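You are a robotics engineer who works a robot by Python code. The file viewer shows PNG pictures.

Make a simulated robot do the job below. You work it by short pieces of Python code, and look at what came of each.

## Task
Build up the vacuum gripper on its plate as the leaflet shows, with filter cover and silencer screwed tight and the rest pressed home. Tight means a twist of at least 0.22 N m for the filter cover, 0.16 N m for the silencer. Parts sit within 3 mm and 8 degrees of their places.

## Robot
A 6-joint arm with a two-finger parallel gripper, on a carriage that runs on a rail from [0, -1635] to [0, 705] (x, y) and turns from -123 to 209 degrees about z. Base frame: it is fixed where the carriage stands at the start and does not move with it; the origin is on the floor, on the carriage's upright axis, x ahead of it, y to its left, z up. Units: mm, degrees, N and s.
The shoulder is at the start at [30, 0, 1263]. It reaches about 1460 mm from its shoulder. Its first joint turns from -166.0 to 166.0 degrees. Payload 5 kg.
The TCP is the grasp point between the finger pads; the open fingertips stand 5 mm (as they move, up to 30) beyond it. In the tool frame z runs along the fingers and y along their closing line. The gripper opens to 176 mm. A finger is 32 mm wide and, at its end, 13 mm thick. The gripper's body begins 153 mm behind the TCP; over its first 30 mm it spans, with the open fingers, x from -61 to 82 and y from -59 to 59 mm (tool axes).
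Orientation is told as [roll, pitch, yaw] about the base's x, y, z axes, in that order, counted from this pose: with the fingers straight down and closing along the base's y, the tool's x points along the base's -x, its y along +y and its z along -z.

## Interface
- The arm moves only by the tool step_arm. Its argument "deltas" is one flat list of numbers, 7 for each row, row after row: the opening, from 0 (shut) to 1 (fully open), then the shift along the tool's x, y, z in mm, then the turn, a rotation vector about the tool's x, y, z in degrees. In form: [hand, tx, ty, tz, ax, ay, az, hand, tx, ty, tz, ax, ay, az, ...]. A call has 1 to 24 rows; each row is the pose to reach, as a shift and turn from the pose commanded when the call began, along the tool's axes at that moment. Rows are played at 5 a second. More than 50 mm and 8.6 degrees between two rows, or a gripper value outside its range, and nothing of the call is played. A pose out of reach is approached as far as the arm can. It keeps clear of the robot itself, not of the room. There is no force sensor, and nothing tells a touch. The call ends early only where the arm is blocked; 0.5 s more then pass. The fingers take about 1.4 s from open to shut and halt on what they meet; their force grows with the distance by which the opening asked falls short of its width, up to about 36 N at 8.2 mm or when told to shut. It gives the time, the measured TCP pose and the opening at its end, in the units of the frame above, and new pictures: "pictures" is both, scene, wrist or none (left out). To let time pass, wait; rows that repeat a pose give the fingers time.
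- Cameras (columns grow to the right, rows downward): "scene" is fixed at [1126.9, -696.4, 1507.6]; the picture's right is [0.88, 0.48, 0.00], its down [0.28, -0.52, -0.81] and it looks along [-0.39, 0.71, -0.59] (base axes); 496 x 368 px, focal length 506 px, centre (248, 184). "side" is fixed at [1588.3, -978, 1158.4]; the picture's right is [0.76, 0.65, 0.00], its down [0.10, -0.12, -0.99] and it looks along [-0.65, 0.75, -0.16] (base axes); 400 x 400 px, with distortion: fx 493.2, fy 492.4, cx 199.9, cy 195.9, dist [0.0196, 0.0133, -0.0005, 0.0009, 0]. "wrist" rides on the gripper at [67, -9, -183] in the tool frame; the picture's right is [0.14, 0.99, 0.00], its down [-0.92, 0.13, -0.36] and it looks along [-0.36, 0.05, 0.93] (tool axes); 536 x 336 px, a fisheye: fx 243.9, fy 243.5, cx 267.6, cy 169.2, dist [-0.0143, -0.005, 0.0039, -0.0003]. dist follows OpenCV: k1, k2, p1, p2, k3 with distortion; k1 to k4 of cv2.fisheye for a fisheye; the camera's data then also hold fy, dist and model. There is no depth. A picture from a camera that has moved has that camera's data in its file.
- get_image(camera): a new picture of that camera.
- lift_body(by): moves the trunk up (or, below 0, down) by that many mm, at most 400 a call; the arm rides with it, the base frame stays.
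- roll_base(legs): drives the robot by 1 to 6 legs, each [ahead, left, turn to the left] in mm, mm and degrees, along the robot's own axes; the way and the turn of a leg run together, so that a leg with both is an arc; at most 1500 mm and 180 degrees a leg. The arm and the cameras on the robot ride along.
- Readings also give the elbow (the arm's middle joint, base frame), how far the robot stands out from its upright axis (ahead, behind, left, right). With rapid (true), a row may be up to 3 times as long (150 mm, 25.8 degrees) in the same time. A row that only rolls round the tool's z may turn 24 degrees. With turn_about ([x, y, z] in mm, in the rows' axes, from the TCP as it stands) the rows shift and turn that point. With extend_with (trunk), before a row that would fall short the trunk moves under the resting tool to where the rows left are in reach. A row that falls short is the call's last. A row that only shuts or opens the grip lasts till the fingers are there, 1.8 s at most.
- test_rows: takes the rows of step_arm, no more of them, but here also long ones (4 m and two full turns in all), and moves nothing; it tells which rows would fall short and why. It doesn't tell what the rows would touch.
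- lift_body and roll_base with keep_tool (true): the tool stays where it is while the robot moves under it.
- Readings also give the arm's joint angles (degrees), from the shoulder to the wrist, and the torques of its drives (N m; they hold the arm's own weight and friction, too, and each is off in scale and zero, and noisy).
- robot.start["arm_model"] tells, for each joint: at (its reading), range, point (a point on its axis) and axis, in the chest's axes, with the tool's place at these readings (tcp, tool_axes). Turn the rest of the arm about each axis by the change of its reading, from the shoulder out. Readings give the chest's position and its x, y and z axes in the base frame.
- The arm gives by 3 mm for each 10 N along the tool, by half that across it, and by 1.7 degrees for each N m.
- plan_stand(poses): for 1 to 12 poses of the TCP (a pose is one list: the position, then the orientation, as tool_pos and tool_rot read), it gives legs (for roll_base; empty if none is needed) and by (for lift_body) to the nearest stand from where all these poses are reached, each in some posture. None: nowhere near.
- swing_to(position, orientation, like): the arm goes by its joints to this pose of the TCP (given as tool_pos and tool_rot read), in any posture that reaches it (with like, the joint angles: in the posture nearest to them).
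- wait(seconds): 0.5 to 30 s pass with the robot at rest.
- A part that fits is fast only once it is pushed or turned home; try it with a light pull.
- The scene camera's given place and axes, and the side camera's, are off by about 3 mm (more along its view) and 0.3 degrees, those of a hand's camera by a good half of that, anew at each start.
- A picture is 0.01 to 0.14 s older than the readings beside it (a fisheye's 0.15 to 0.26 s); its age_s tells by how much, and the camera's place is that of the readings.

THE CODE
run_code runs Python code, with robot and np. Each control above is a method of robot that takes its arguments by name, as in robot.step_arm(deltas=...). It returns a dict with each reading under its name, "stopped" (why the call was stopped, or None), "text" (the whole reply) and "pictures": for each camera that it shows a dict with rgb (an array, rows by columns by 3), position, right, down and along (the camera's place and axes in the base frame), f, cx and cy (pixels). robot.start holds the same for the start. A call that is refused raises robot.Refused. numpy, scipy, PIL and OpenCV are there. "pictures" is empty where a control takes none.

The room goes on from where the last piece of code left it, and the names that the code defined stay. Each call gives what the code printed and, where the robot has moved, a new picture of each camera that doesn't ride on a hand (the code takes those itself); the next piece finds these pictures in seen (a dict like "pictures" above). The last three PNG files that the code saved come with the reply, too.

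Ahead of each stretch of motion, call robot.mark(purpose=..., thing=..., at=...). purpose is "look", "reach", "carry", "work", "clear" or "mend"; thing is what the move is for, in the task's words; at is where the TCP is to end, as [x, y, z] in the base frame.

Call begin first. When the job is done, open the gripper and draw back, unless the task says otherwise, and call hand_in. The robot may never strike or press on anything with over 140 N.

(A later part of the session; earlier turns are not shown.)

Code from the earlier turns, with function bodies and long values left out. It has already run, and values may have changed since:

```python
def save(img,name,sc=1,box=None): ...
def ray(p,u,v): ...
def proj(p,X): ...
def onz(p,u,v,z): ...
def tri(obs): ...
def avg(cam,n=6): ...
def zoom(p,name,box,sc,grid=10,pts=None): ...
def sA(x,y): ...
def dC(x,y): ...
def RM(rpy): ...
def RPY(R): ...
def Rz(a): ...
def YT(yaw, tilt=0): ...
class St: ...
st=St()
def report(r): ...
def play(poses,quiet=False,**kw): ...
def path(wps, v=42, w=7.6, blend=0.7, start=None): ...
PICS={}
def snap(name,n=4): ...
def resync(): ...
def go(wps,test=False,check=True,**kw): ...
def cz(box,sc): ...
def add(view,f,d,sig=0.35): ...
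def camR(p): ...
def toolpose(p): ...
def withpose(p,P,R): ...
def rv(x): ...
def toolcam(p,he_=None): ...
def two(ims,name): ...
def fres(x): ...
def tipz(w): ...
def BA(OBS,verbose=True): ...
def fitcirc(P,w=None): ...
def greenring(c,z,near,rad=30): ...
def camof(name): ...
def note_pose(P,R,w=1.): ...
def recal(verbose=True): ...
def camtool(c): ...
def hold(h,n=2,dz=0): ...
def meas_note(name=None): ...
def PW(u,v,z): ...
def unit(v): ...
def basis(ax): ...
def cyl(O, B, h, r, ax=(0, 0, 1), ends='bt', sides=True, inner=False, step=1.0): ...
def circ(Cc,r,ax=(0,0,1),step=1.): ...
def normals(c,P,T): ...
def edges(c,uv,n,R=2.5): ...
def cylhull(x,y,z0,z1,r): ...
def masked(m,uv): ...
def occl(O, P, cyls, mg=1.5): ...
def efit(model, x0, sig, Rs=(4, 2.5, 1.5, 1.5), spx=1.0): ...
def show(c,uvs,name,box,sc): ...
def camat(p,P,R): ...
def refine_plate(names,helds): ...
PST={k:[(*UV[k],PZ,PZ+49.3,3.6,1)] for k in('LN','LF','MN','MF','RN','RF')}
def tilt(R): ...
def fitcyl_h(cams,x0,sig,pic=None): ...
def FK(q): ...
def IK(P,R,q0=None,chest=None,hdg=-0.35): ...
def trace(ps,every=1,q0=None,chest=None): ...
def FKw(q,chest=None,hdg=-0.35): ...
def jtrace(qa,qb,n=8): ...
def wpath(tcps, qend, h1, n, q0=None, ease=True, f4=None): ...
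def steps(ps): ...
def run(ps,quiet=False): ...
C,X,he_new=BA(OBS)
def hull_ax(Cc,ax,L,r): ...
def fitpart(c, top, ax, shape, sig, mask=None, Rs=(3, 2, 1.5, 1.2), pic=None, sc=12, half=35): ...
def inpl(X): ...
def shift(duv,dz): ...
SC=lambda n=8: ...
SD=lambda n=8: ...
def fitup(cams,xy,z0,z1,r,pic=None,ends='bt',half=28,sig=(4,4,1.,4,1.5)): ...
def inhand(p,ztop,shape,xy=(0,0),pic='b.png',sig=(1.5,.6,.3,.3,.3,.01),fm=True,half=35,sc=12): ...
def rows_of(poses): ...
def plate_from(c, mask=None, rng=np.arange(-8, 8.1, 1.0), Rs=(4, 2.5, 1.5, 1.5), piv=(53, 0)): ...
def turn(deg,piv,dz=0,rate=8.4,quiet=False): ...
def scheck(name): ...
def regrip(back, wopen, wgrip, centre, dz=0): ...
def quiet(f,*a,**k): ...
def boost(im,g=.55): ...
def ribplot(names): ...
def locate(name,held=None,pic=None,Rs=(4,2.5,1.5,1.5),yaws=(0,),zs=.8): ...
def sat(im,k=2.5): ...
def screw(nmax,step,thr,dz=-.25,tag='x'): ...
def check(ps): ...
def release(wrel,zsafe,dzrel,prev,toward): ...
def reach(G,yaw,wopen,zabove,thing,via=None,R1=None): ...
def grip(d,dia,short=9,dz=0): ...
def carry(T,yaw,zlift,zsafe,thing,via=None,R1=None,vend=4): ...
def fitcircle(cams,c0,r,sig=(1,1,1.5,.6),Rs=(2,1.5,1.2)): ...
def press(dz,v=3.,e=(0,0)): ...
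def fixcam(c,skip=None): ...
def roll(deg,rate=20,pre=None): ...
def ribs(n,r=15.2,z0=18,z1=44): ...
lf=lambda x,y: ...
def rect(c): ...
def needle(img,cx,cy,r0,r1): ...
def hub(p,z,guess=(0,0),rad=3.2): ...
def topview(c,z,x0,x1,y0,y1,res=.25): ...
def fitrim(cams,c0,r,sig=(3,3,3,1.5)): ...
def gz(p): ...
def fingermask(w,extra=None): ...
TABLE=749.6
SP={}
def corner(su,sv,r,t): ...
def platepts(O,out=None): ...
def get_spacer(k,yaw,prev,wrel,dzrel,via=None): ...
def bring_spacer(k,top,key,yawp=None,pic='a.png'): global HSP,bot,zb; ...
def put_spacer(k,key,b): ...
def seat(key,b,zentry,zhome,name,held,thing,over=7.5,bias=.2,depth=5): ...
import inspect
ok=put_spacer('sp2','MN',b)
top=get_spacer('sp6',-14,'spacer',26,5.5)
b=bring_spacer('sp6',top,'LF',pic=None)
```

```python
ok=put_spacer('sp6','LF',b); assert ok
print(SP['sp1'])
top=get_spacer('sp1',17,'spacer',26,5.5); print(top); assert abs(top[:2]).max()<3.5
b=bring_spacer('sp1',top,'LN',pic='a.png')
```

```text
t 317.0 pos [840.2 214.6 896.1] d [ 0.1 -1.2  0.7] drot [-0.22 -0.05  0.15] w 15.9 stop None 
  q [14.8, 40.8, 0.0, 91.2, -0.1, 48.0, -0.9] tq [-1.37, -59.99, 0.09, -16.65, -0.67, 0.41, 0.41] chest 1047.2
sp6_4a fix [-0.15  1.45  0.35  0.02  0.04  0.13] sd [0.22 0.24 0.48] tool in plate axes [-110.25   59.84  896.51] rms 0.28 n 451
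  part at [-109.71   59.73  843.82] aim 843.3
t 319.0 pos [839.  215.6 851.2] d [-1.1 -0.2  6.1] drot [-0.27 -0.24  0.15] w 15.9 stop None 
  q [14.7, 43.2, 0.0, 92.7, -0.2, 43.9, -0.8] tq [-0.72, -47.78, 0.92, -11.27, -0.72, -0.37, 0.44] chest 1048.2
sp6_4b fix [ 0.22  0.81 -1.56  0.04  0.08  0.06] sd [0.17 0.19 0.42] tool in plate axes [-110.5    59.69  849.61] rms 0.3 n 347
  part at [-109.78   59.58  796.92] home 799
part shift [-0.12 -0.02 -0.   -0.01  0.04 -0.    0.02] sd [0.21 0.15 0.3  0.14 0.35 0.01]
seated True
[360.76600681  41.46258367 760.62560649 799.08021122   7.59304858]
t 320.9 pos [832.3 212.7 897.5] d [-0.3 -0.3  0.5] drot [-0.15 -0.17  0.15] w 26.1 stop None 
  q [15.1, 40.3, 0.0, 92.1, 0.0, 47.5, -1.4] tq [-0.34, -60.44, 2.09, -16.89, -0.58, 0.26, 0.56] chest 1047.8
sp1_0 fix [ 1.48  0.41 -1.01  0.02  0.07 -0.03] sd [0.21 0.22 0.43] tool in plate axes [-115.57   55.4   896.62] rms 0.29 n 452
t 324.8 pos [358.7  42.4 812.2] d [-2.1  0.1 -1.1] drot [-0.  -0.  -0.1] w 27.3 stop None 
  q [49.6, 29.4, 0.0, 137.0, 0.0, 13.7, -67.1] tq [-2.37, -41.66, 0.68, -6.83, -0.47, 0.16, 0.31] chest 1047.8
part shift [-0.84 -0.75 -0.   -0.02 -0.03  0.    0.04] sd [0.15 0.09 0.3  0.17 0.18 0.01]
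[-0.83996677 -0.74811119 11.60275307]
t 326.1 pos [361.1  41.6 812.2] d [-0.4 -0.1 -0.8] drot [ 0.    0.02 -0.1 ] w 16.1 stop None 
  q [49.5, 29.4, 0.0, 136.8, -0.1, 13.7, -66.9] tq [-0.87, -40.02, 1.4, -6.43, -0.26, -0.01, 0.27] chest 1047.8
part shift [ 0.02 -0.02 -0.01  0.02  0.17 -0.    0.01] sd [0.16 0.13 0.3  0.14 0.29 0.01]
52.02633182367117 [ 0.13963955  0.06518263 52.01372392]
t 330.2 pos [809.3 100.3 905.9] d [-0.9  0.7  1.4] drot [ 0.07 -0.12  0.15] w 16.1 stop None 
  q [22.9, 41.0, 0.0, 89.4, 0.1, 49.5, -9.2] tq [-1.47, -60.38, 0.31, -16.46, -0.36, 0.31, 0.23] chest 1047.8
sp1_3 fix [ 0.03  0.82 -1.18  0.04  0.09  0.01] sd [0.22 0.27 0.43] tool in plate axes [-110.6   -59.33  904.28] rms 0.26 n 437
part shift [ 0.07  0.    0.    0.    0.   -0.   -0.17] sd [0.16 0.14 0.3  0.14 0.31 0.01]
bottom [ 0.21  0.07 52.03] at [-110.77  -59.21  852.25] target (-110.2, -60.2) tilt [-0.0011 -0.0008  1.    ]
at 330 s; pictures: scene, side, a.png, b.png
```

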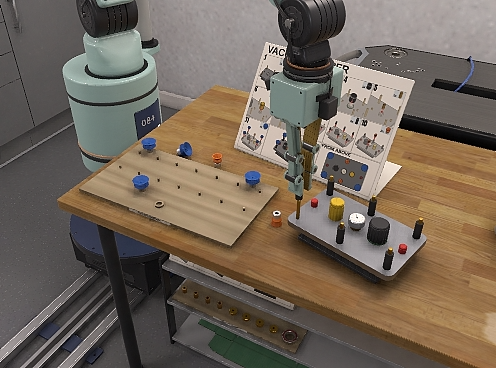

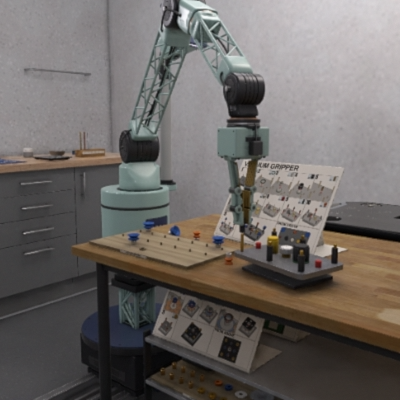

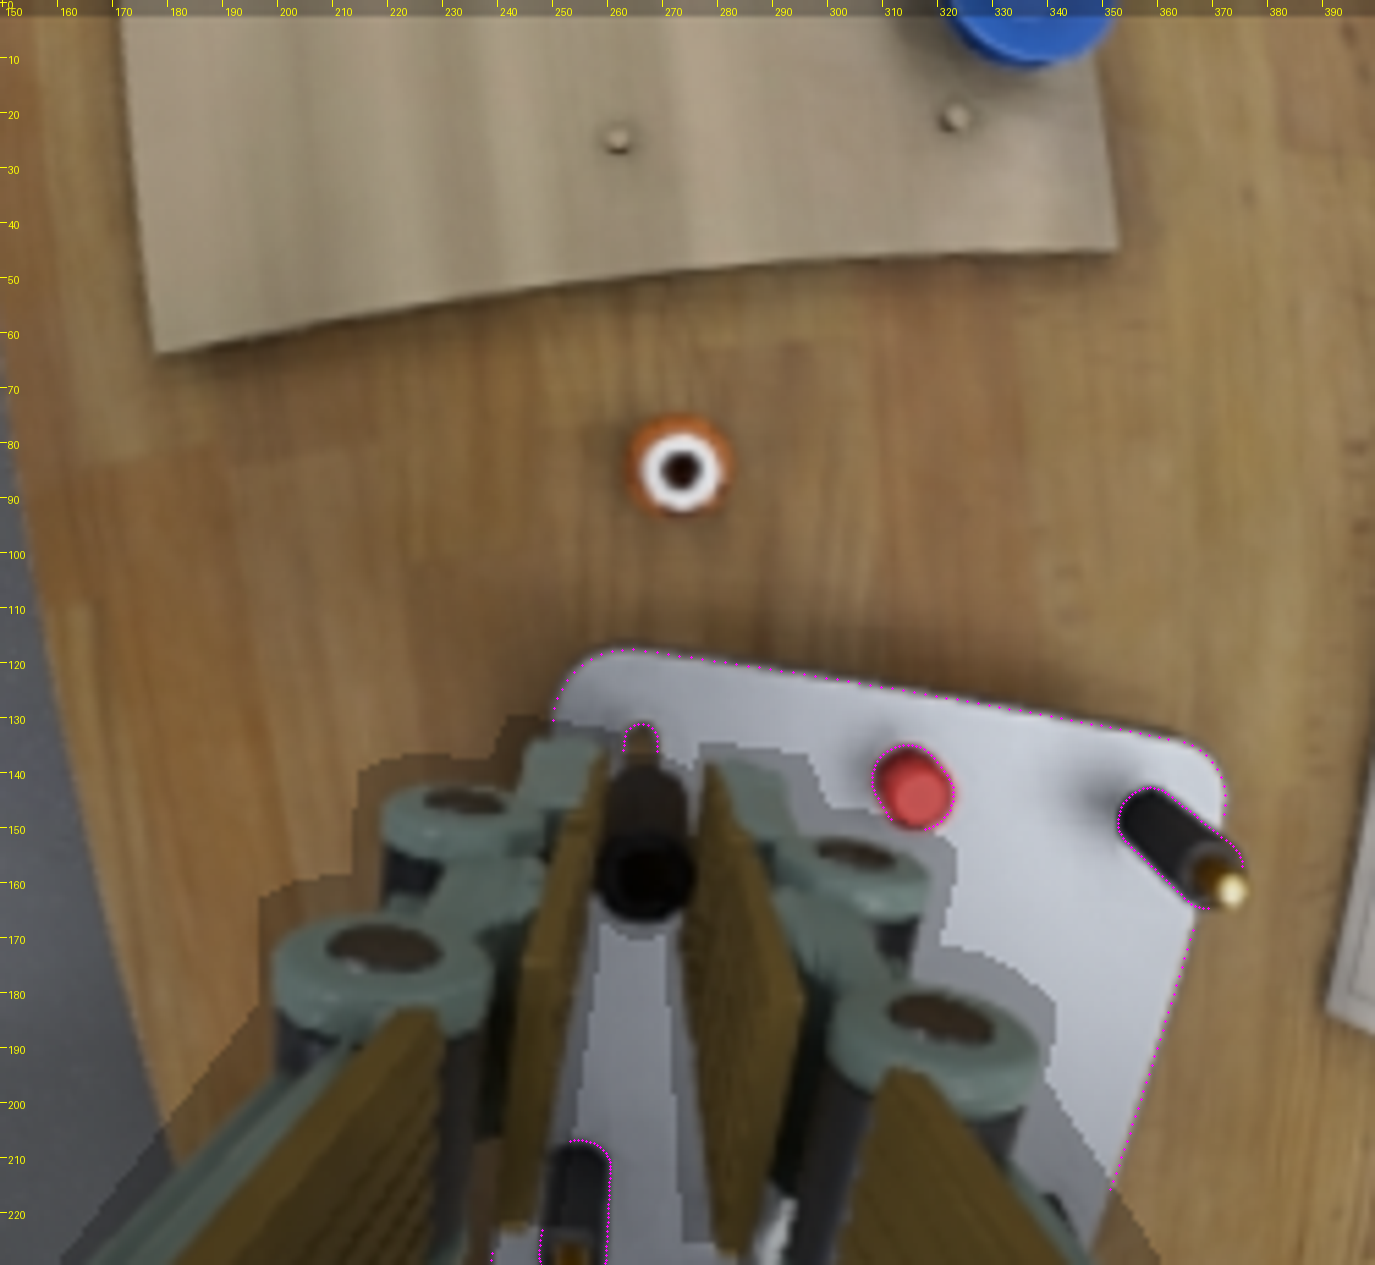

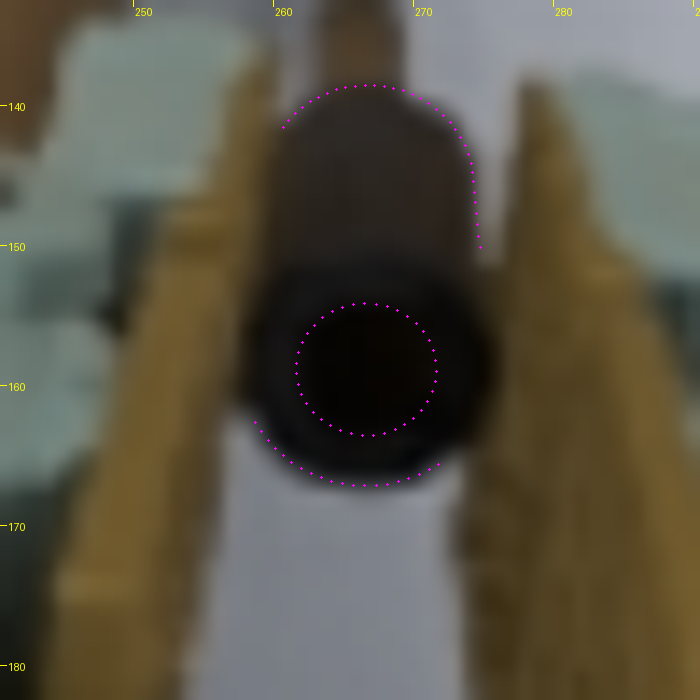

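```python
ok=put_spacer('sp1','LN',b); print(ok)
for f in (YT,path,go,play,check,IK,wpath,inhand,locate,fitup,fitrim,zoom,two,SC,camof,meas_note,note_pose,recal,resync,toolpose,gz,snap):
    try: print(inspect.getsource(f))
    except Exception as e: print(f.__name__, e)
```

```text
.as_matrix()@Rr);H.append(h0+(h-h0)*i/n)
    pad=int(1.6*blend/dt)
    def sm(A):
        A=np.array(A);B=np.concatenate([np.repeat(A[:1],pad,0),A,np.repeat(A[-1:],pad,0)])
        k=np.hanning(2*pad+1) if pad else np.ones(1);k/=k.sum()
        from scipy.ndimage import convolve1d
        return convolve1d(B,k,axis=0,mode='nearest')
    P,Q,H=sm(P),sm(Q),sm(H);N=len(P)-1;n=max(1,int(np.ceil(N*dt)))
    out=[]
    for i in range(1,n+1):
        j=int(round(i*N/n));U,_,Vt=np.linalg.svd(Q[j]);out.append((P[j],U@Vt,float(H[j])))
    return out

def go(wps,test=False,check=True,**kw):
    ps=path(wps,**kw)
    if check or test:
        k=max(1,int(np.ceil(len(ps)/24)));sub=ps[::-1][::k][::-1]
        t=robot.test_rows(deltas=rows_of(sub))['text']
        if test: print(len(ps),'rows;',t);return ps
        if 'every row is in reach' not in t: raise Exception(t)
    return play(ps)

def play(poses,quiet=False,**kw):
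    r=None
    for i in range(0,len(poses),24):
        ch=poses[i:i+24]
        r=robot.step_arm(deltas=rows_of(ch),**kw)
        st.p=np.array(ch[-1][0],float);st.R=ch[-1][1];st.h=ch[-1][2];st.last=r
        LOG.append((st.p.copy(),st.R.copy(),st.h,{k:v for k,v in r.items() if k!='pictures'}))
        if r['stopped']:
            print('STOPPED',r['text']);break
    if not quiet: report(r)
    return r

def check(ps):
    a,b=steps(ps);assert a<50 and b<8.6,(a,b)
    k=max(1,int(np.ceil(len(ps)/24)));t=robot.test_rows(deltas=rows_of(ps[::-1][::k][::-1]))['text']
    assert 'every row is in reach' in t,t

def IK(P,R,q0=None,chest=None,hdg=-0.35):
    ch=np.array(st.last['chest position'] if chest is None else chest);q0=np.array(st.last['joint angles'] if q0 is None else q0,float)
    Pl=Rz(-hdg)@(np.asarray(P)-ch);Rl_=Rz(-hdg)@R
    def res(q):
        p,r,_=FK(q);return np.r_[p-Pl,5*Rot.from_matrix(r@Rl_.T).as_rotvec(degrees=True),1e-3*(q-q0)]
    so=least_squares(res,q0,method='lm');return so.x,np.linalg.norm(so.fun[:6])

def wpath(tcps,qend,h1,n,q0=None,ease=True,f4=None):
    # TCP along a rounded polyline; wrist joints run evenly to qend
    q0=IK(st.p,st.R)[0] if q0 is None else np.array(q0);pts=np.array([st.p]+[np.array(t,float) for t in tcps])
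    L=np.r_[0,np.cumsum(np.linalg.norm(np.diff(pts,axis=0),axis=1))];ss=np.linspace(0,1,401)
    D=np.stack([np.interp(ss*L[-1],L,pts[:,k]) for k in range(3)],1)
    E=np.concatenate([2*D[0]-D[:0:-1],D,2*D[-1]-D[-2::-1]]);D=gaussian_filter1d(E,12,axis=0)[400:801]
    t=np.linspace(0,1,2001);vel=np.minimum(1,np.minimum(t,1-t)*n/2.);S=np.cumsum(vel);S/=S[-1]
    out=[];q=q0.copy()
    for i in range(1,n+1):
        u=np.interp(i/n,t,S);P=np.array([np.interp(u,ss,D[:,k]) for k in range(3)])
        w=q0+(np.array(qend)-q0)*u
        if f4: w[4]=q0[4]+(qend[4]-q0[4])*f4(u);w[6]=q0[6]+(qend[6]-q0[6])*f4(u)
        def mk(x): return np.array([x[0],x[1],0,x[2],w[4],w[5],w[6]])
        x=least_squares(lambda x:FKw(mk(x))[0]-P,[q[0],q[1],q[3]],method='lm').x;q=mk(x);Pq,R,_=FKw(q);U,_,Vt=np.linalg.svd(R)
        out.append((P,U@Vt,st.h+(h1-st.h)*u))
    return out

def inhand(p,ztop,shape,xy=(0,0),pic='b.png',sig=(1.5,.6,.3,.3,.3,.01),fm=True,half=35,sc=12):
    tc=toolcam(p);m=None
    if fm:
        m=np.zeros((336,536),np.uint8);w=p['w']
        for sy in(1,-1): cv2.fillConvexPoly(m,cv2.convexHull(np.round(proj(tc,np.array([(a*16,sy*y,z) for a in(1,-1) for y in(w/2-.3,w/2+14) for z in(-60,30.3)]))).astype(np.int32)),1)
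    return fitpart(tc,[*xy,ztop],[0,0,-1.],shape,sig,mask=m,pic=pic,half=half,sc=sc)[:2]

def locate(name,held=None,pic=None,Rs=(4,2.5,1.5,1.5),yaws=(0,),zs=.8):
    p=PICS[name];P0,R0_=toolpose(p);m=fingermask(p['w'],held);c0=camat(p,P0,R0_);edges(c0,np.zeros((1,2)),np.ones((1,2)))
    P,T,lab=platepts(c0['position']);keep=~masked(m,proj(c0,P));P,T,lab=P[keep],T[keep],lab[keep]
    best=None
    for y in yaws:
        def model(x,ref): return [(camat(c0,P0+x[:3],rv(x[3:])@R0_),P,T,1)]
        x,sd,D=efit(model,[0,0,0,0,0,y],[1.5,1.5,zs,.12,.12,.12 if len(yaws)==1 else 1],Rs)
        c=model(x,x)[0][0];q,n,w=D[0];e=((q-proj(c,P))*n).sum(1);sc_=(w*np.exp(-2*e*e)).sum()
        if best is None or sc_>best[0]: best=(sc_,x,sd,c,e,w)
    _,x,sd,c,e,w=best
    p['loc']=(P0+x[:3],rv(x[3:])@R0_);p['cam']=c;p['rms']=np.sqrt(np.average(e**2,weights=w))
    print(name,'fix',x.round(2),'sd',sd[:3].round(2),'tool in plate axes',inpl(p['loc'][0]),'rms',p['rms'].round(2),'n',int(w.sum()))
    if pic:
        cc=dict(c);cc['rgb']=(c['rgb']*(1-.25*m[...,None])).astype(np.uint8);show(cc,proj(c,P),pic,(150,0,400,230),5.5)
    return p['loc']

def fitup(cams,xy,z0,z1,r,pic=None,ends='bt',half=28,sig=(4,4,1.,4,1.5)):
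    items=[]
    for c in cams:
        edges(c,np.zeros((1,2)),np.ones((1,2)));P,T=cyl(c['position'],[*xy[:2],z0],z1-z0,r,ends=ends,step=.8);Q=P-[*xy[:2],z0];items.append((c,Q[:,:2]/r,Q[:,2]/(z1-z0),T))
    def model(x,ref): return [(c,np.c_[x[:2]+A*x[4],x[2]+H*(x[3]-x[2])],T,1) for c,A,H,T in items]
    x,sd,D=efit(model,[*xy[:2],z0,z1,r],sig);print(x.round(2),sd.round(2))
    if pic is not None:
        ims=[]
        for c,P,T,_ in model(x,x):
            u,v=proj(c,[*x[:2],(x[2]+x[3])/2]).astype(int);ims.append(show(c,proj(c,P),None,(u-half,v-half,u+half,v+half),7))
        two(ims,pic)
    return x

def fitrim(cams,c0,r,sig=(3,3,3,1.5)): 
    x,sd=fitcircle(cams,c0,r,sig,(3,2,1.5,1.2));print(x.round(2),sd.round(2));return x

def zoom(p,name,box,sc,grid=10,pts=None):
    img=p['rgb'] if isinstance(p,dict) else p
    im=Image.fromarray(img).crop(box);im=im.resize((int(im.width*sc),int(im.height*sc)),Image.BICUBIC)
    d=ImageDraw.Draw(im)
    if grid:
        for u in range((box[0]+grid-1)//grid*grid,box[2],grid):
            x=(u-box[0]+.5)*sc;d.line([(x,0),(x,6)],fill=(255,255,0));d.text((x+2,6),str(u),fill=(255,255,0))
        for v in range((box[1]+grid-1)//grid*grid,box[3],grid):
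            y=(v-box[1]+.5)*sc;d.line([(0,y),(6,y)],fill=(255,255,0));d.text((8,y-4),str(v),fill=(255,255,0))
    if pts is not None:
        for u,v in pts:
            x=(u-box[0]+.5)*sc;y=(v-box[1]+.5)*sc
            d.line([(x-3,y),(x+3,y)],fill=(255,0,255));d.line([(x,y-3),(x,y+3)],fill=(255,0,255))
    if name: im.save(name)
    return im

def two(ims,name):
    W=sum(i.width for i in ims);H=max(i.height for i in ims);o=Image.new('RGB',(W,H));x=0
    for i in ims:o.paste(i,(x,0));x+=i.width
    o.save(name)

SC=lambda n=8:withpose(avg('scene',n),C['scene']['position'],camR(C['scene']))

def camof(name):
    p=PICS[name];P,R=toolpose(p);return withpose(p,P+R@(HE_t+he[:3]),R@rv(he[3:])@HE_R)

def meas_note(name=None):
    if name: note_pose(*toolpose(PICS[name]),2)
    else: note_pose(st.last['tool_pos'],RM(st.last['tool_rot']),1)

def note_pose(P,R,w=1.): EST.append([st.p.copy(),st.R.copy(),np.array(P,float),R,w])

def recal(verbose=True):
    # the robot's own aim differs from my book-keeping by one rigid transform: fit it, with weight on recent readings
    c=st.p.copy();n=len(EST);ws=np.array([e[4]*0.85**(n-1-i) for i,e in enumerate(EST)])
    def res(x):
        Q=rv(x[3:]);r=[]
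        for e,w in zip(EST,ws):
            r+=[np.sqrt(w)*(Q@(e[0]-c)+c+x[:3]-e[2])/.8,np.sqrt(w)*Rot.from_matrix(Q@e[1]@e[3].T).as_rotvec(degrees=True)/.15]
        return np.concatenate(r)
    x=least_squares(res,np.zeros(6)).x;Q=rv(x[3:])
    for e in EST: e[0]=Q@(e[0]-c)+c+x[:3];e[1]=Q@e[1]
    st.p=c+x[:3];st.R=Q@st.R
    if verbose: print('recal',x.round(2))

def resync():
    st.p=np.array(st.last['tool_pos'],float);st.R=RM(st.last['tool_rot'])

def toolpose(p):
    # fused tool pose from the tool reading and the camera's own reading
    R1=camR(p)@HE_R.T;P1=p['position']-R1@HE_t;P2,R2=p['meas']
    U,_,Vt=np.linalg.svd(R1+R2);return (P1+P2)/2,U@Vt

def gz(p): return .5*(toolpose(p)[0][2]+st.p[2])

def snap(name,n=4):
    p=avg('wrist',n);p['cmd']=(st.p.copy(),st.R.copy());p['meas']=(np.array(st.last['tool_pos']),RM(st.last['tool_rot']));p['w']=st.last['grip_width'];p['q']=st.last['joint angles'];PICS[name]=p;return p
at 334 s; pictures: scene, side, b.png
```

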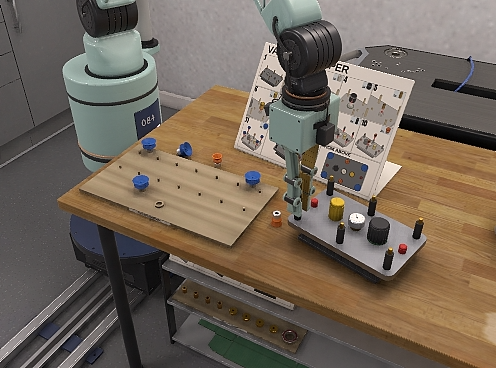

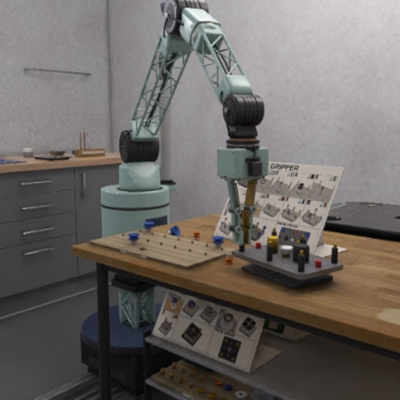

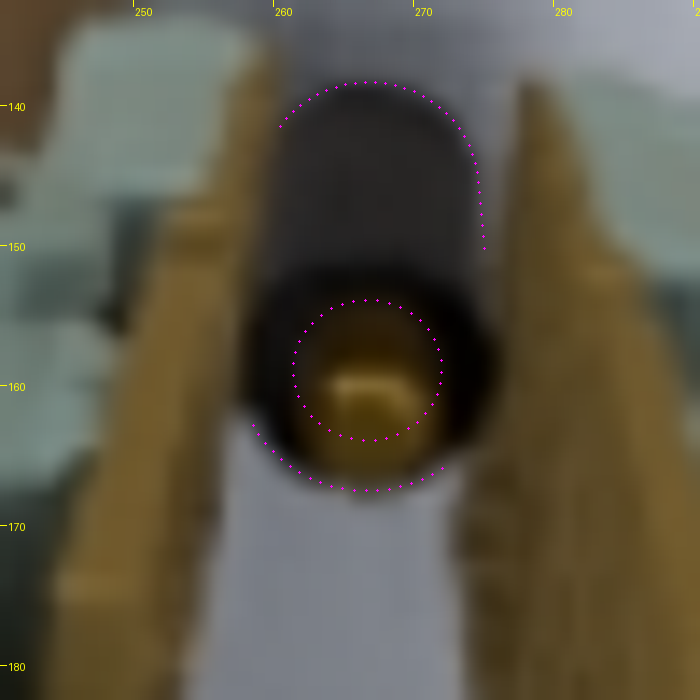

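```python
print(ok, st.last['tool_pos'], st.p, PST.keys())
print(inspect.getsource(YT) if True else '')
print(list(PICS.keys()))
s=SC(12); d=SD(12)
ims=[]
for X in ([509.5,254.3,765],[753.6,114.9,765],[410,250,765],[643,204.6,777]):
    u,v=proj(s,X).astype(int); ims.append(zoom(s,None,(u-16,v-16,u+16,v+16),10))
two(ims,'a.png')
ims=[]
for X in ([509.5,254.3,765],[753.6,114.9,765],[410,250,765],[643,204.6,777]):
    u,v=proj(d,X).astype(int); ims.append(zoom(d,None,(u-16,v-16,u+16,v+16),10))
two(ims,'b.png')
zoom(C['leaf'],'c.png',(0,0,536,336),2.5,grid=50)
```

```text
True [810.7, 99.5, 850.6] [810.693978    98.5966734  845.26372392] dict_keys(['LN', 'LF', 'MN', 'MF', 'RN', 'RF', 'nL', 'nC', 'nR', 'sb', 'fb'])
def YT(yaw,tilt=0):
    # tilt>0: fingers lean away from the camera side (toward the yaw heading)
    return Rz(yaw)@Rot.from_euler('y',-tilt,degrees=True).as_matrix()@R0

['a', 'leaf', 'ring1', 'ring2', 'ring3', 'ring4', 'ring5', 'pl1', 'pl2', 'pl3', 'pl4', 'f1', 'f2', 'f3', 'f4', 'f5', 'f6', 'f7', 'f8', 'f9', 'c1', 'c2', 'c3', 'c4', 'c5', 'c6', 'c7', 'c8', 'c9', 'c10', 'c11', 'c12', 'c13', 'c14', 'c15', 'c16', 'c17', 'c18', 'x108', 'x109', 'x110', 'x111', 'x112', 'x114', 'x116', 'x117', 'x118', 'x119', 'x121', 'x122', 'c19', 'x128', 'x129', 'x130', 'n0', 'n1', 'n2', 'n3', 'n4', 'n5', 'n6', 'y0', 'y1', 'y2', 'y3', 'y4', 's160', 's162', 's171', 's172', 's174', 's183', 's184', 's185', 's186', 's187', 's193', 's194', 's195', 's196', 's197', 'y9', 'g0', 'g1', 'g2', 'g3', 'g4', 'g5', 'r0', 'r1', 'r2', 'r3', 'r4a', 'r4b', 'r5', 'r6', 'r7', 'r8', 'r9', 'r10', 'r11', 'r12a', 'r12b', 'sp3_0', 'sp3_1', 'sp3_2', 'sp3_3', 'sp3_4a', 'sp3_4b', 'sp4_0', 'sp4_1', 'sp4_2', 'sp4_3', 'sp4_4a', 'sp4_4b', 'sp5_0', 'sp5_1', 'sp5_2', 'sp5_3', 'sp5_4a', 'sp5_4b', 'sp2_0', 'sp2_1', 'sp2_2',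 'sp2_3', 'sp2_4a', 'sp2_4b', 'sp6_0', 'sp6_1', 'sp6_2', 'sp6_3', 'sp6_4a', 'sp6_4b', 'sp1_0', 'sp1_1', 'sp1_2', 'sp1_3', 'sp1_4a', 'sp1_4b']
at 334 s; pictures: a.png, b.png, c.png
```

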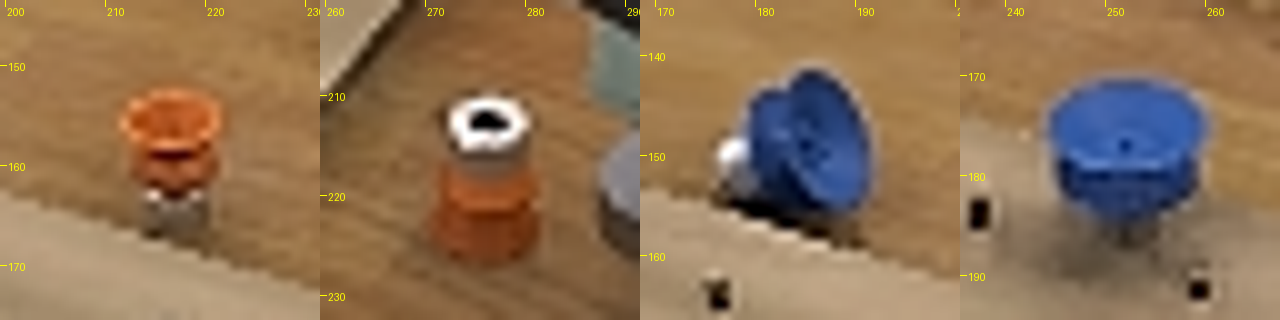

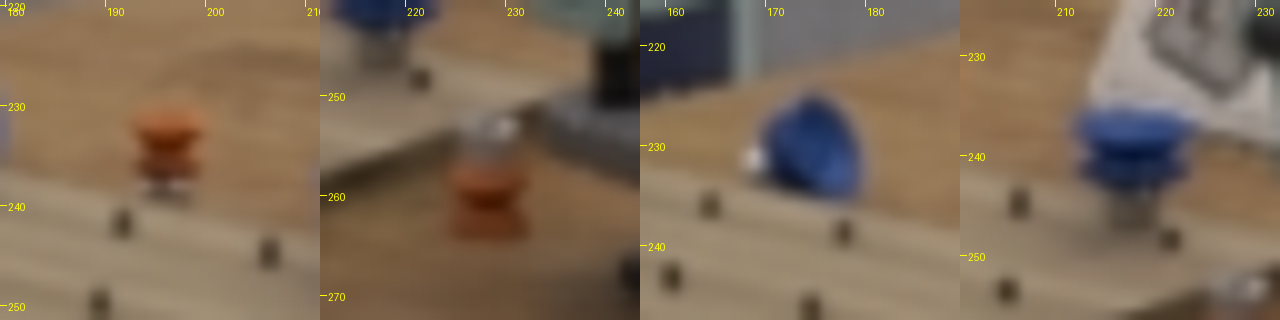

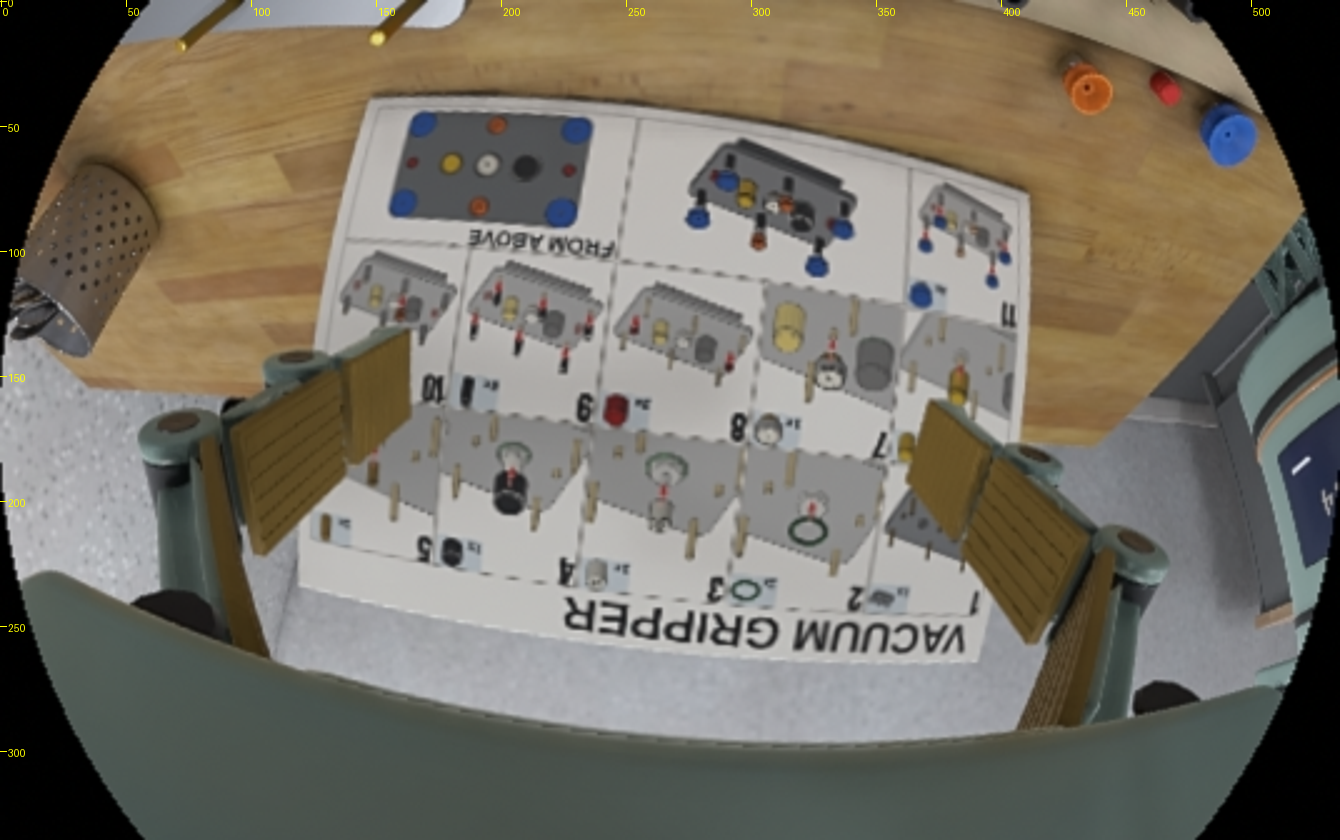

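```python
def views(X,names,half=30,sc=6,maxn=8,maxd=420):
    out=[]
    for n in names:
        try:c=camof(n)
        except Exception as e: continue
        dv=np.array(X)-c['position'];D=np.linalg.norm(dv)
        if dv@c['along']<0.3*D: continue
        u,v=proj(c,X)
        if D<maxd and 15<u<520 and 8<v<300: out.append((D,n,u,v,c))
    out.sort(key=lambda a:a[0]);return out
names=list(PICS)
late=names[names.index('r7'):]
for X,f in(([509.5,254.3,768],'a.png'),([410,250,768],'b.png')):
    V=views(X,late,maxd=480);print([(n,int(D),int(u),int(v)) for D,n,u,v,c in V])
    two([zoom(c,None,(int(u)-26,int(v)-26,int(u)+26,int(v)+26),6) for D,n,u,v,c in V[:5]],f)
```

```text
[('r10', 225, 334, 165), ('r9', 225, 336, 166), ('r7', 227, 335, 159), ('r8', 227, 335, 159), ('sp5_1', 232, 308, 69), ('sp5_2', 233, 310, 70), ('sp4_1', 235, 297, 28), ('sp4_2', 235, 296, 28), ('sp6_2', 257, 343, 166), ('sp6_1', 257, 343, 166), ('sp3_1', 265, 373, 160), ('sp3_2', 267, 374, 160), ('sp2_1', 299, 435, 130), ('sp2_2', 301, 435, 130), ('sp1_2', 392, 352, 292), ('sp1_1', 393, 352, 294)]
[('r9', 216, 226, 155), ('r10', 217, 224, 155), ('r7', 218, 226, 148), ('r8', 219, 226, 148), ('sp6_2', 237, 335, 68), ('sp6_1', 237, 335, 68), ('sp3_1', 274, 414, 79), ('sp3_2', 276, 415, 80), ('sp2_1', 293, 431, 42), ('sp2_2', 294, 432, 43), ('sp1_2', 346, 392, 245), ('sp1_1', 346, 391, 246)]
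at 334 s; pictures: a.png, b.png
```

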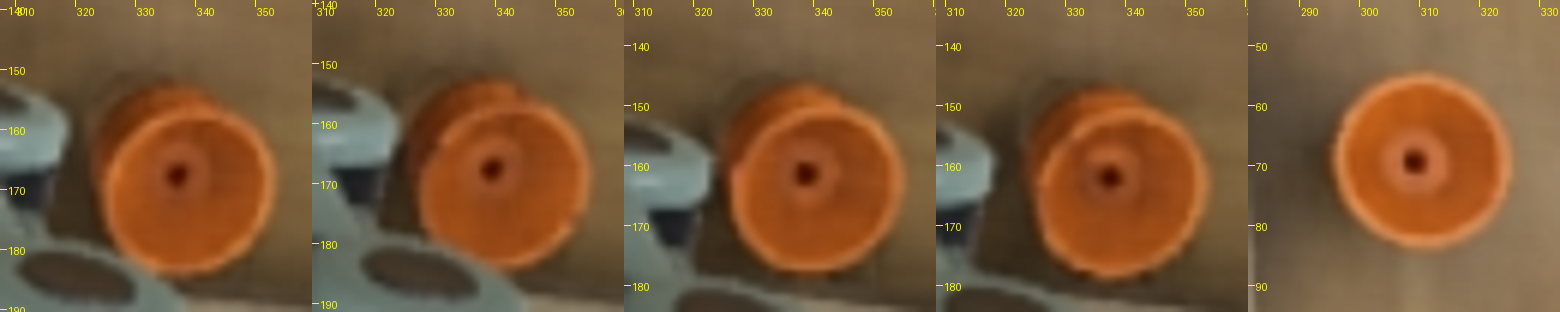

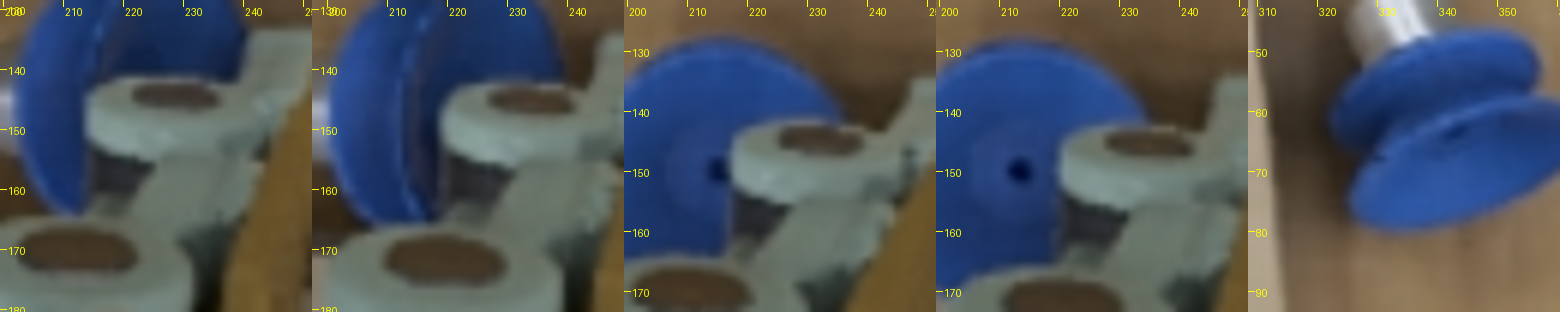

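```python
ims=[]
for n in('sp6_1','sp3_1','sp2_1'):
    c=camof(n);u,v=proj(c,[400,250,768]).astype(int);ims.append(zoom(c,None,(u-34,v-34,u+34,v+34),8))
two(ims,'a.png')
V=views([753.6,114.9,765],names,maxd=420);print([(n,int(D),int(u),int(v)) for D,n,u,v,c in V])
sel=[x for x in V if x[1] in('sp1_4b','sp6_4b','sp6_3','sp2_3','r12b','r11')]
two([zoom(c,None,(int(u)-20,int(v)-20,int(u)+20,int(v)+20),8) for D,n,u,v,c in sel[:5]],'b.png');print([x[1] for x in sel])
```

```text
[('r12b', 262, 217, 89), ('r12a', 264, 218, 89), ('sp1_4b', 269, 276, 86), ('n6', 269, 225, 27), ('n5', 270, 227, 28), ('r11', 272, 220, 90), ('s194', 275, 231, 28), ('s193', 276, 313, 32), ('s183', 276, 306, 31), ('n4', 278, 227, 29), ('s171', 282, 190, 54), ('s195', 284, 180, 63), ('s184', 286, 177, 70), ('n3', 287, 228, 31), ('r2', 289, 196, 239), ('r1', 290, 196, 239), ('sp6_4b', 290, 171, 76), ('s196', 298, 158, 116), ('y1', 299, 251, 251), ('y2', 299, 250, 249), ('s160', 301, 158, 123), ('y9', 311, 164, 160), ('s197', 311, 164, 160), ('s185', 313, 165, 167), ('sp1_4a', 314, 274, 84), ('sp3_0', 319, 227, 91), ('s172', 320, 179, 191), ('y0', 320, 238, 40), ('sp1_3', 323, 273, 85), ('g2', 326, 128, 220), ('g1', 326, 128, 221), ('y4', 328, 331, 211), ('sp6_0', 329, 285, 10), ('s186', 330, 218, 222), ('s174', 331, 288, 232), ('x111', 331, 415, 35), ('sp4_1', 332, 314, 266), ('s187', 332, 288, 231), ('s162', 332, 288, 230), ('sp6_4a', 333, 184, 76), ('sp4_2', 333, 314, 266), ('sp1_0', 333, 187, 81), ('c6', 334, 128, 25), ('f8', 336, 84, 193), ('f7', 337, 84, 193), ('y3', 338, 329, 206), ('sp6_3', 343, 185, 76), ('n1', 344, 326, 279), ('x117', 345, 100, 86), ('n2', 345, 325, 279), ('f6', 346, 89, 195), ('sp5_1', 348, 213, 275), ('x110', 348, 435, 105), ('sp5_2', 349, 213, 275), ('g0', 350, 181, 148),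 ('sp3_1', 350, 178, 266), ('sp3_2', 351, 179, 266), ('f5', 352, 91, 199), ('x109', 367, 425, 172), ('x118', 369, 110, 179), ('c7', 377, 121, 194), ('x108', 382, 392, 226), ('sp2_1', 386, 320, 298), ('f9', 386, 107, 202), ('sp2_2', 387, 320, 297), ('x119', 388, 164, 246), ('c18', 394, 343, 262), ('c8', 396, 184, 257), ('x121', 398, 241, 277), ('x122', 399, 268, 280), ('c12', 399, 229, 274), ('c13', 399, 265, 280), ('c4', 399, 335, 263), ('c5', 399, 335, 263), ('c17', 400, 270, 279), ('c15', 400, 260, 279), ('c16', 400, 260, 279), ('c9', 402, 267, 279), ('c3', 407, 334, 261)]
['r12b', 'sp1_4b', 'r11', 'sp6_4b', 'sp6_3']
at 334 s; pictures: a.png, b.png
```

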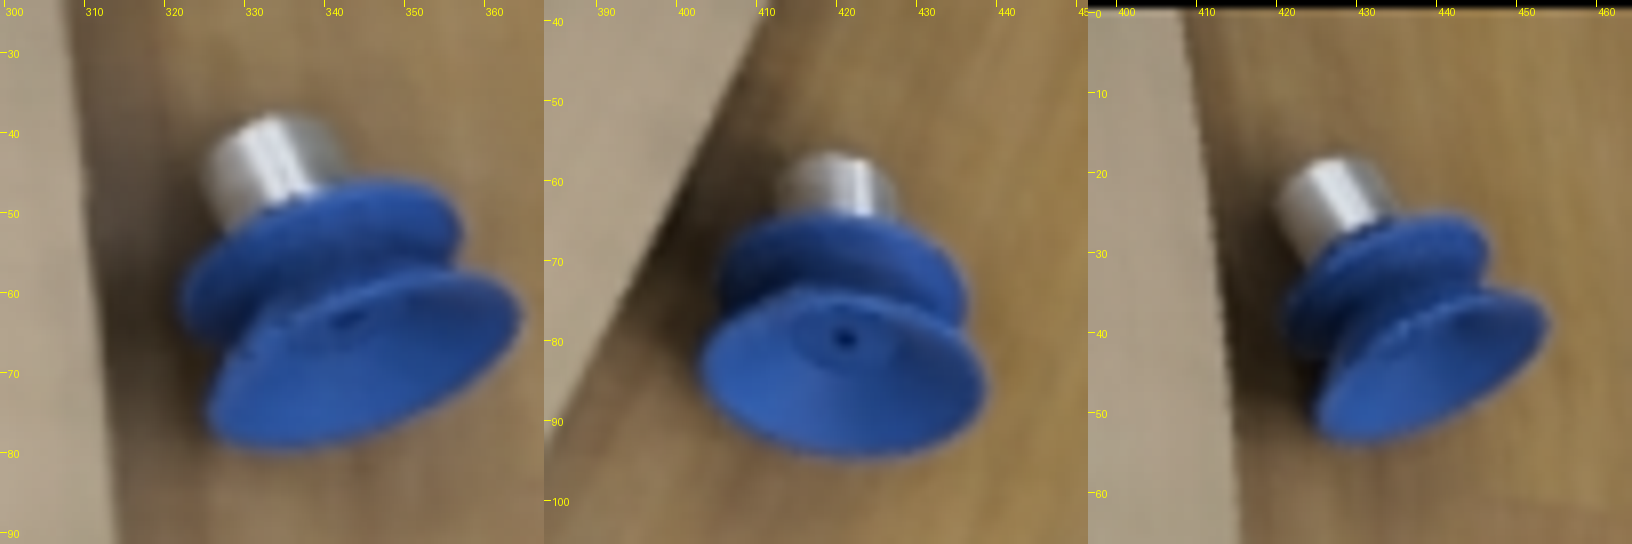

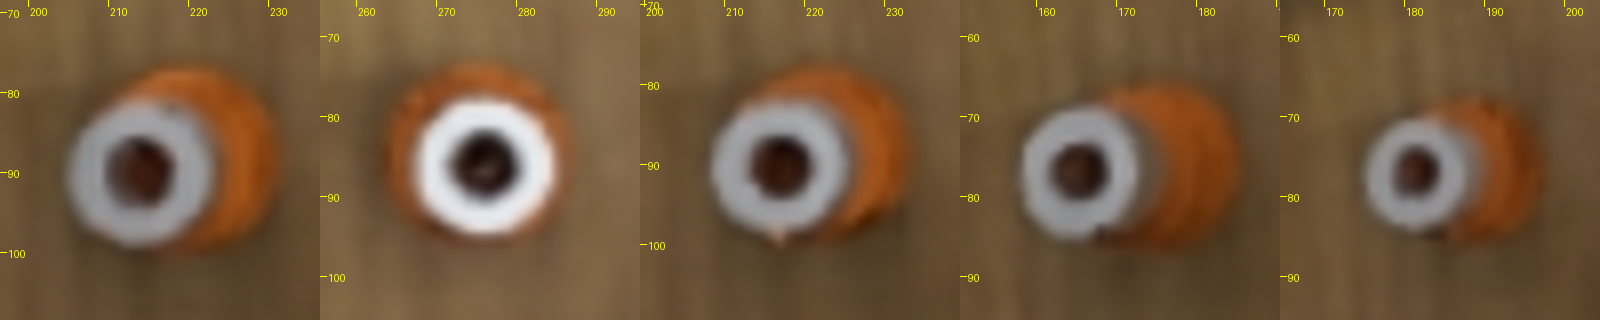

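```python
def cuprad(s,g):
    rf,hf,sb,rb,ab,H,rr=g[:7]
    r=np.where((s>=0)&(s<=hf),rf,0.);r=np.maximum(r,rb*np.sqrt(np.clip(1-((s-sb)/ab)**2,0,None)))
    r=np.maximum(r,np.where((s>=sb)&(s<=H),np.interp(s,[sb,H-9,H-1,H],[.55*rr,.55*rr,rr,rr]),0));return r
def cupcurves(O,B,ax,g,nn=60):
    rf,hf,sb,rb,ab,H,rr=g[:7];ax=unit(ax);d=O-B;da=d@ax;dp=d-da*ax
    e1=unit(np.cross(ax,[.31,.23,.1])) if np.linalg.norm(dp)<1e-6 else unit(dp);e2=np.cross(ax,e1);t=(np.arange(nn)+.5)*2*np.pi/nn
    cs=np.outer(np.cos(t),e1)+np.outer(np.sin(t),e2);tg=np.outer(-np.sin(t),e1)+np.outer(np.cos(t),e2)
    P=[B+H*ax+rr*cs,B+rf*cs[::2],B+4.4*cs[::3],B+(H-g[7])*ax+g[8]*cs[::5]];T=[tg,tg[::2],tg[::3],tg[::5]];L=['rim']*nn+['fit']*len(cs[::2])+['bore']*len(cs[::3])+['hole']*len(cs[::5])
    Dp=max(np.linalg.norm(dp),rf+1e-3);a=np.arccos(rf/Dp);ss=np.linspace(.1,.9,7)*hf
    for sg in(1,-1): P.append(B+np.outer(ss,ax)+rf*(np.cos(a)*e1+sg*np.sin(a)*e2));T.append(np.tile(ax,(7,1)));L+=['side']*7
    M=np.stack([e1*rb,e2*rb,ax*ab],1);o=np.linalg.solve(M,O-B-sb*ax);n=unit(o);k=1/np.linalg.norm(o);f1=np.array([0,1.,0]);f2=np.cross(n,f1)
    P.append(B+sb*ax+(k*n+np.sqrt(1-k*k)*(np.outer(np.cos(t),f1)+np.outer(np.sin(t),f2)))@M.T);T.append(unit((np.outer(-np.sin(t),f1)+np.outer(np.cos(t),f2))@M.T));L+=['bel']*nn
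    return np.concatenate(P),np.concatenate(T),np.array(L)
def cupvis(O,B,ax,g,P,L):
    ax=unit(ax);U=unit(O-P);ts=np.r_[np.arange(1.,45,.5)];Q=P[:,None]+U[:,None]*ts[None,:,None]-B;s=Q@ax;r=np.linalg.norm(Q-s[...,None]*ax,axis=-1)
    vis=~(r<cuprad(s,g)-.25).any(1);ca=unit(O-B)@ax
    # keep away from places where another outline passes within about 1.2 mm
    s0=(P-B)@ax;other=(np.abs(s-s0[:,None])>5)&(r<cuprad(s,g)+1.0)&(cuprad(s,g)>0)
    vis&=~(other.any(1)&(L!='rim'))
    vis[L=='hole']=ca>.75;vis[L=='bore']=ca<-.4
    inside=np.linalg.norm(P-B-np.outer(s0,ax),axis=1)<cuprad(s0,g)-.3;vis&=~(inside&(L=='bel'))
    return vis
def fitcup(cams,B,ax,g,sigB=(2,2,2),sigA=(3,3,3),sigG=None,masks=None,pic=None,half=30,sc=8,Rs=(3,2,1.5,1.2),piv=0,skip=()):
    B=np.array(B,float);ax=unit(np.array(ax,float));g=np.array(g,float);sigG=[1e-3]*9 if sigG is None else sigG;cache={}
    for c in cams: edges(c,np.zeros((1,2)),np.ones((1,2)))
    def pose(x): a=rv(x[3:6])@ax;return B+piv*ax+x[:3]-piv*a,a,g+x[6:]
    def model(x,ref):
        key=ref.tobytes()
        if key not in cache:
            K=[]
            for i,c in enumerate(cams):
                P,T,L=cupcurves(c['position'],*pose(ref));k=cupvis(c['position'],*pose(ref),P,L)&~np.isin(L,skip)
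                if masks and masks[i] is not None: k&=~masked(masks[i],proj(c,P))
                K.append(k)
            cache[key]=K
        out=[]
        for c,k in zip(cams,cache[key]):
            P,T,L=cupcurves(c['position'],*pose(x));D=np.linalg.norm(c['position']-B)/c['f'];out.append((c,P[k],T[k],min(1,1.2/D)))
        return out
    x,sd,D=efit(model,np.zeros(15),list(sigB)+list(sigA)+list(sigG),Rs,spx=.6)
    if pic:
        ims=[]
        for c,P,T,_ in model(x,x):
            Bc,a,gg=pose(x);u,v=proj(c,Bc+a*15).astype(int);k=np.linalg.norm(c['position']-B)/c['f'];h=int(half/max(1,k));ims.append(show(c,proj(c,P),None,(u-h,v-h,u+h,v+h),sc*half/h))
        two(ims,pic)
    r=pose(x);print('base',r[0].round(2),'axis',r[1].round(3),'sd',sd[:6].round(2),'g',r[2].round(1) if max(sigG)>.01 else '');return r
GB=[9,11,16,18,4.5,32,20,7,1.5];GO=[9,11,16,12,4.5,30,13,7,1.5]
s=SC(12);d=SD(12);cams=[camof(n) for n in('sp6_1','sp3_1','sp2_1')]
rimc=tri([cams[0],cams[1]],[(345,68),(420.5,84)]) if False else None
```

```text
at 334 s; pictures: none, as the robot has not moved
```

```python
rimc,e=tri([(cams[0],345,68.5),(cams[1],420.7,84),(cams[2],439,44)]);fit,e2=tri([(cams[0],333.5,43),(cams[1],420,61),(cams[2],426.5,23)]);print(rimc,e,fit,e2)
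ax=unit(rimc-fit);SG=[.7,2,2,1.5,1.5,1.5,1,2,.5]
Bb2,Ab2,GB=fitcup(cams+[s],rimc-32*ax,ax,GB,sigA=(8,8,8),sigG=SG,pic='a.png',Rs=(4,3,2,1.5,1.2),sc=6,piv=30)
co=[camof(n) for n in('sp5_1','sp4_1','sp2_1','r7')]
Bo2,Ao2,GO=fitcup(co+[s,d],[509.5,254.3,TABLE],[0,0,1],GO,sigB=(2,2,.3),sigA=(.01,.01,.01),sigG=SG,pic='b.png',half=22,sc=6)
ci=[camof(n) for n in('r12b','sp1_4b','sp6_4b','n5')]
Boi,Aoi,GOi=fitcup(ci+[s,d],[753.6,114.9,TABLE+GO[5]],[0,0,-1],GO,sigB=(2,2,1),sigA=(.01,.01,.01),sigG=SG,pic='c.png',half=22,sc=6)
```

```text
[410.36839396 258.49276789 770.26513752] [0.52, 0.88, 0.5] [384.22759969 252.74417931 757.63642311] [0.85, 1.45, 1.37]
base [384.22 253.52 755.96] axis [0.861 0.152 0.486] sd [0.25 0.2  0.36 6.98 1.44 3.67] g [ 8.9 11.  17.7 18.1  4.  31.3 19.8  7.   1.5]
base [509.69 254.17 749.63] axis [-0. -0.  1.] sd [0.08 0.09 0.29 0.01 0.01 0.01] g [ 9.  11.  15.  11.4  4.5 30.5 11.6  5.8  1.6]
base [752.82 114.01 779.94] axis [-0. -0. -1.] sd [0.08 0.1  0.33 0.01 0.01 0.01] g [ 8.8 11.  14.5 10.1  4.4 33.1 12.3  5.8  1.6]
at 334 s; pictures: a.png, b.png, c.png
```

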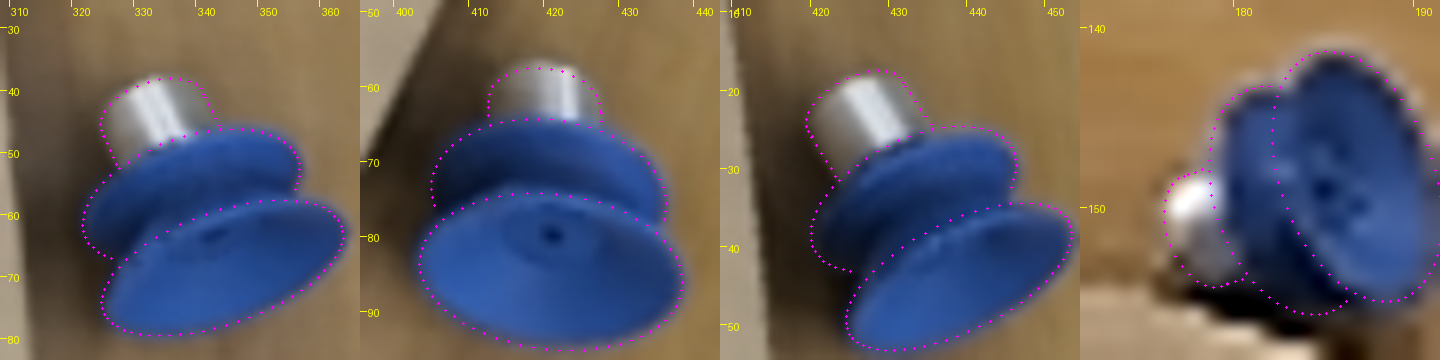

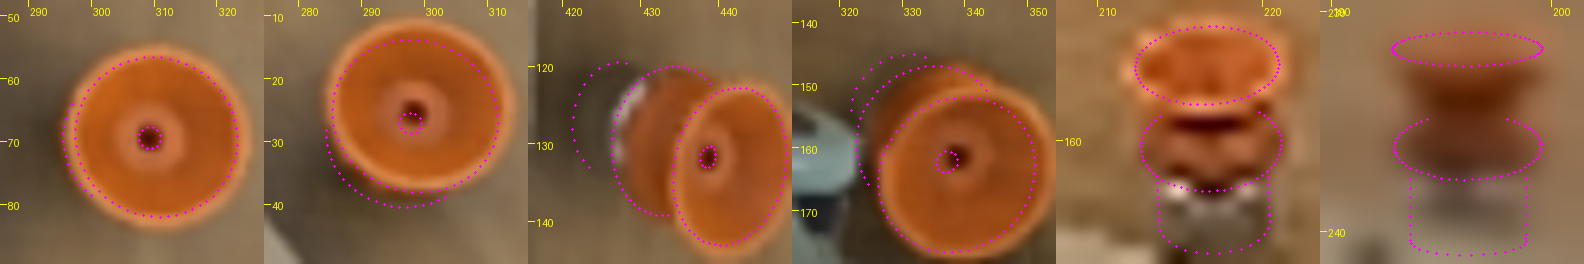

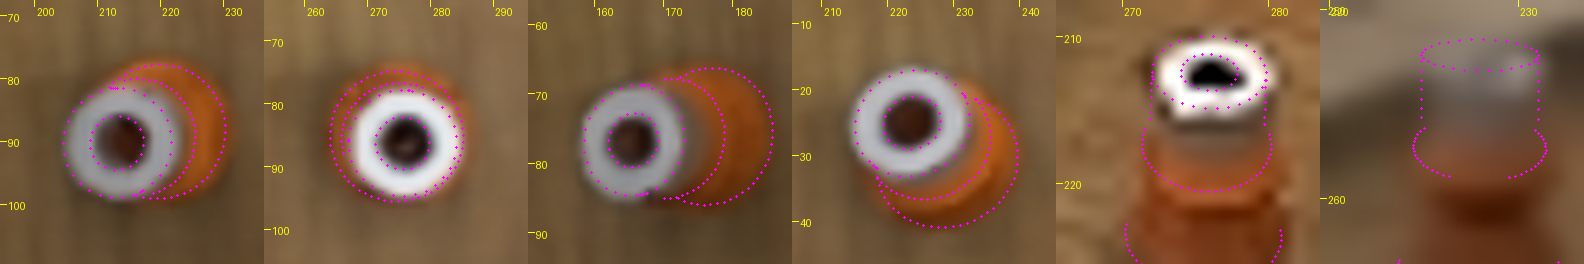

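```python
def orange(c):
    o=dict(c);a=c['rgb'].astype(float);Rr,G,Bl=a[...,0],a[...,1],a[...,2];k=(Rr-G)/(Rr+G+25);q=(Bl+5)/(Rr+20)
    o['g']=np.stack([np.clip(k,0,.27)*520,np.clip(q,.5,1)*170,np.sqrt(a.mean(-1)+8)*4],-1);o['gid']=id(o['rgb']);return o
GO=[9,11,16,11.7,4,30,13,6,1.5]
Bo2,Ao2,G1=fitcup([orange(c) for c in co+[s,d]],[509.8,254.6,TABLE],[0,0,1],GO,sigB=(2,2,.3),sigA=(.01,.01,.01),sigG=[.3,1,2,1,1,1.5,.5,2,.3],pic='b.png',half=22,sc=6,skip=('hole',))
Boi,Aoi,G2=fitcup([orange(c) for c in ci+[s,d]],[753.3,114.5,TABLE+30],[0,0,-1],GO,sigB=(2,2,1),sigA=(.01,.01,.01),sigG=[.3,1,2,1,1,1.5,.5,2,.3],pic='c.png',half=22,sc=6,skip=('bore',))
```

```text
base [510.3  253.64 749.64] axis [ 0. -0.  1.] sd [0.11 0.11 0.29 0.01 0.01 0.01] g [ 9.  11.  16.5 11.2  4.3 30.6 13.   6.   1.5]
base [752.87 114.04 779.44] axis [-0. -0. -1.] sd [0.07 0.09 0.39 0.01 0.01 0.01] g [ 9.  11.  17.5 12.4  3.9 30.6 13.4  6.   1.5]
at 334 s; pictures: b.png, c.png
```

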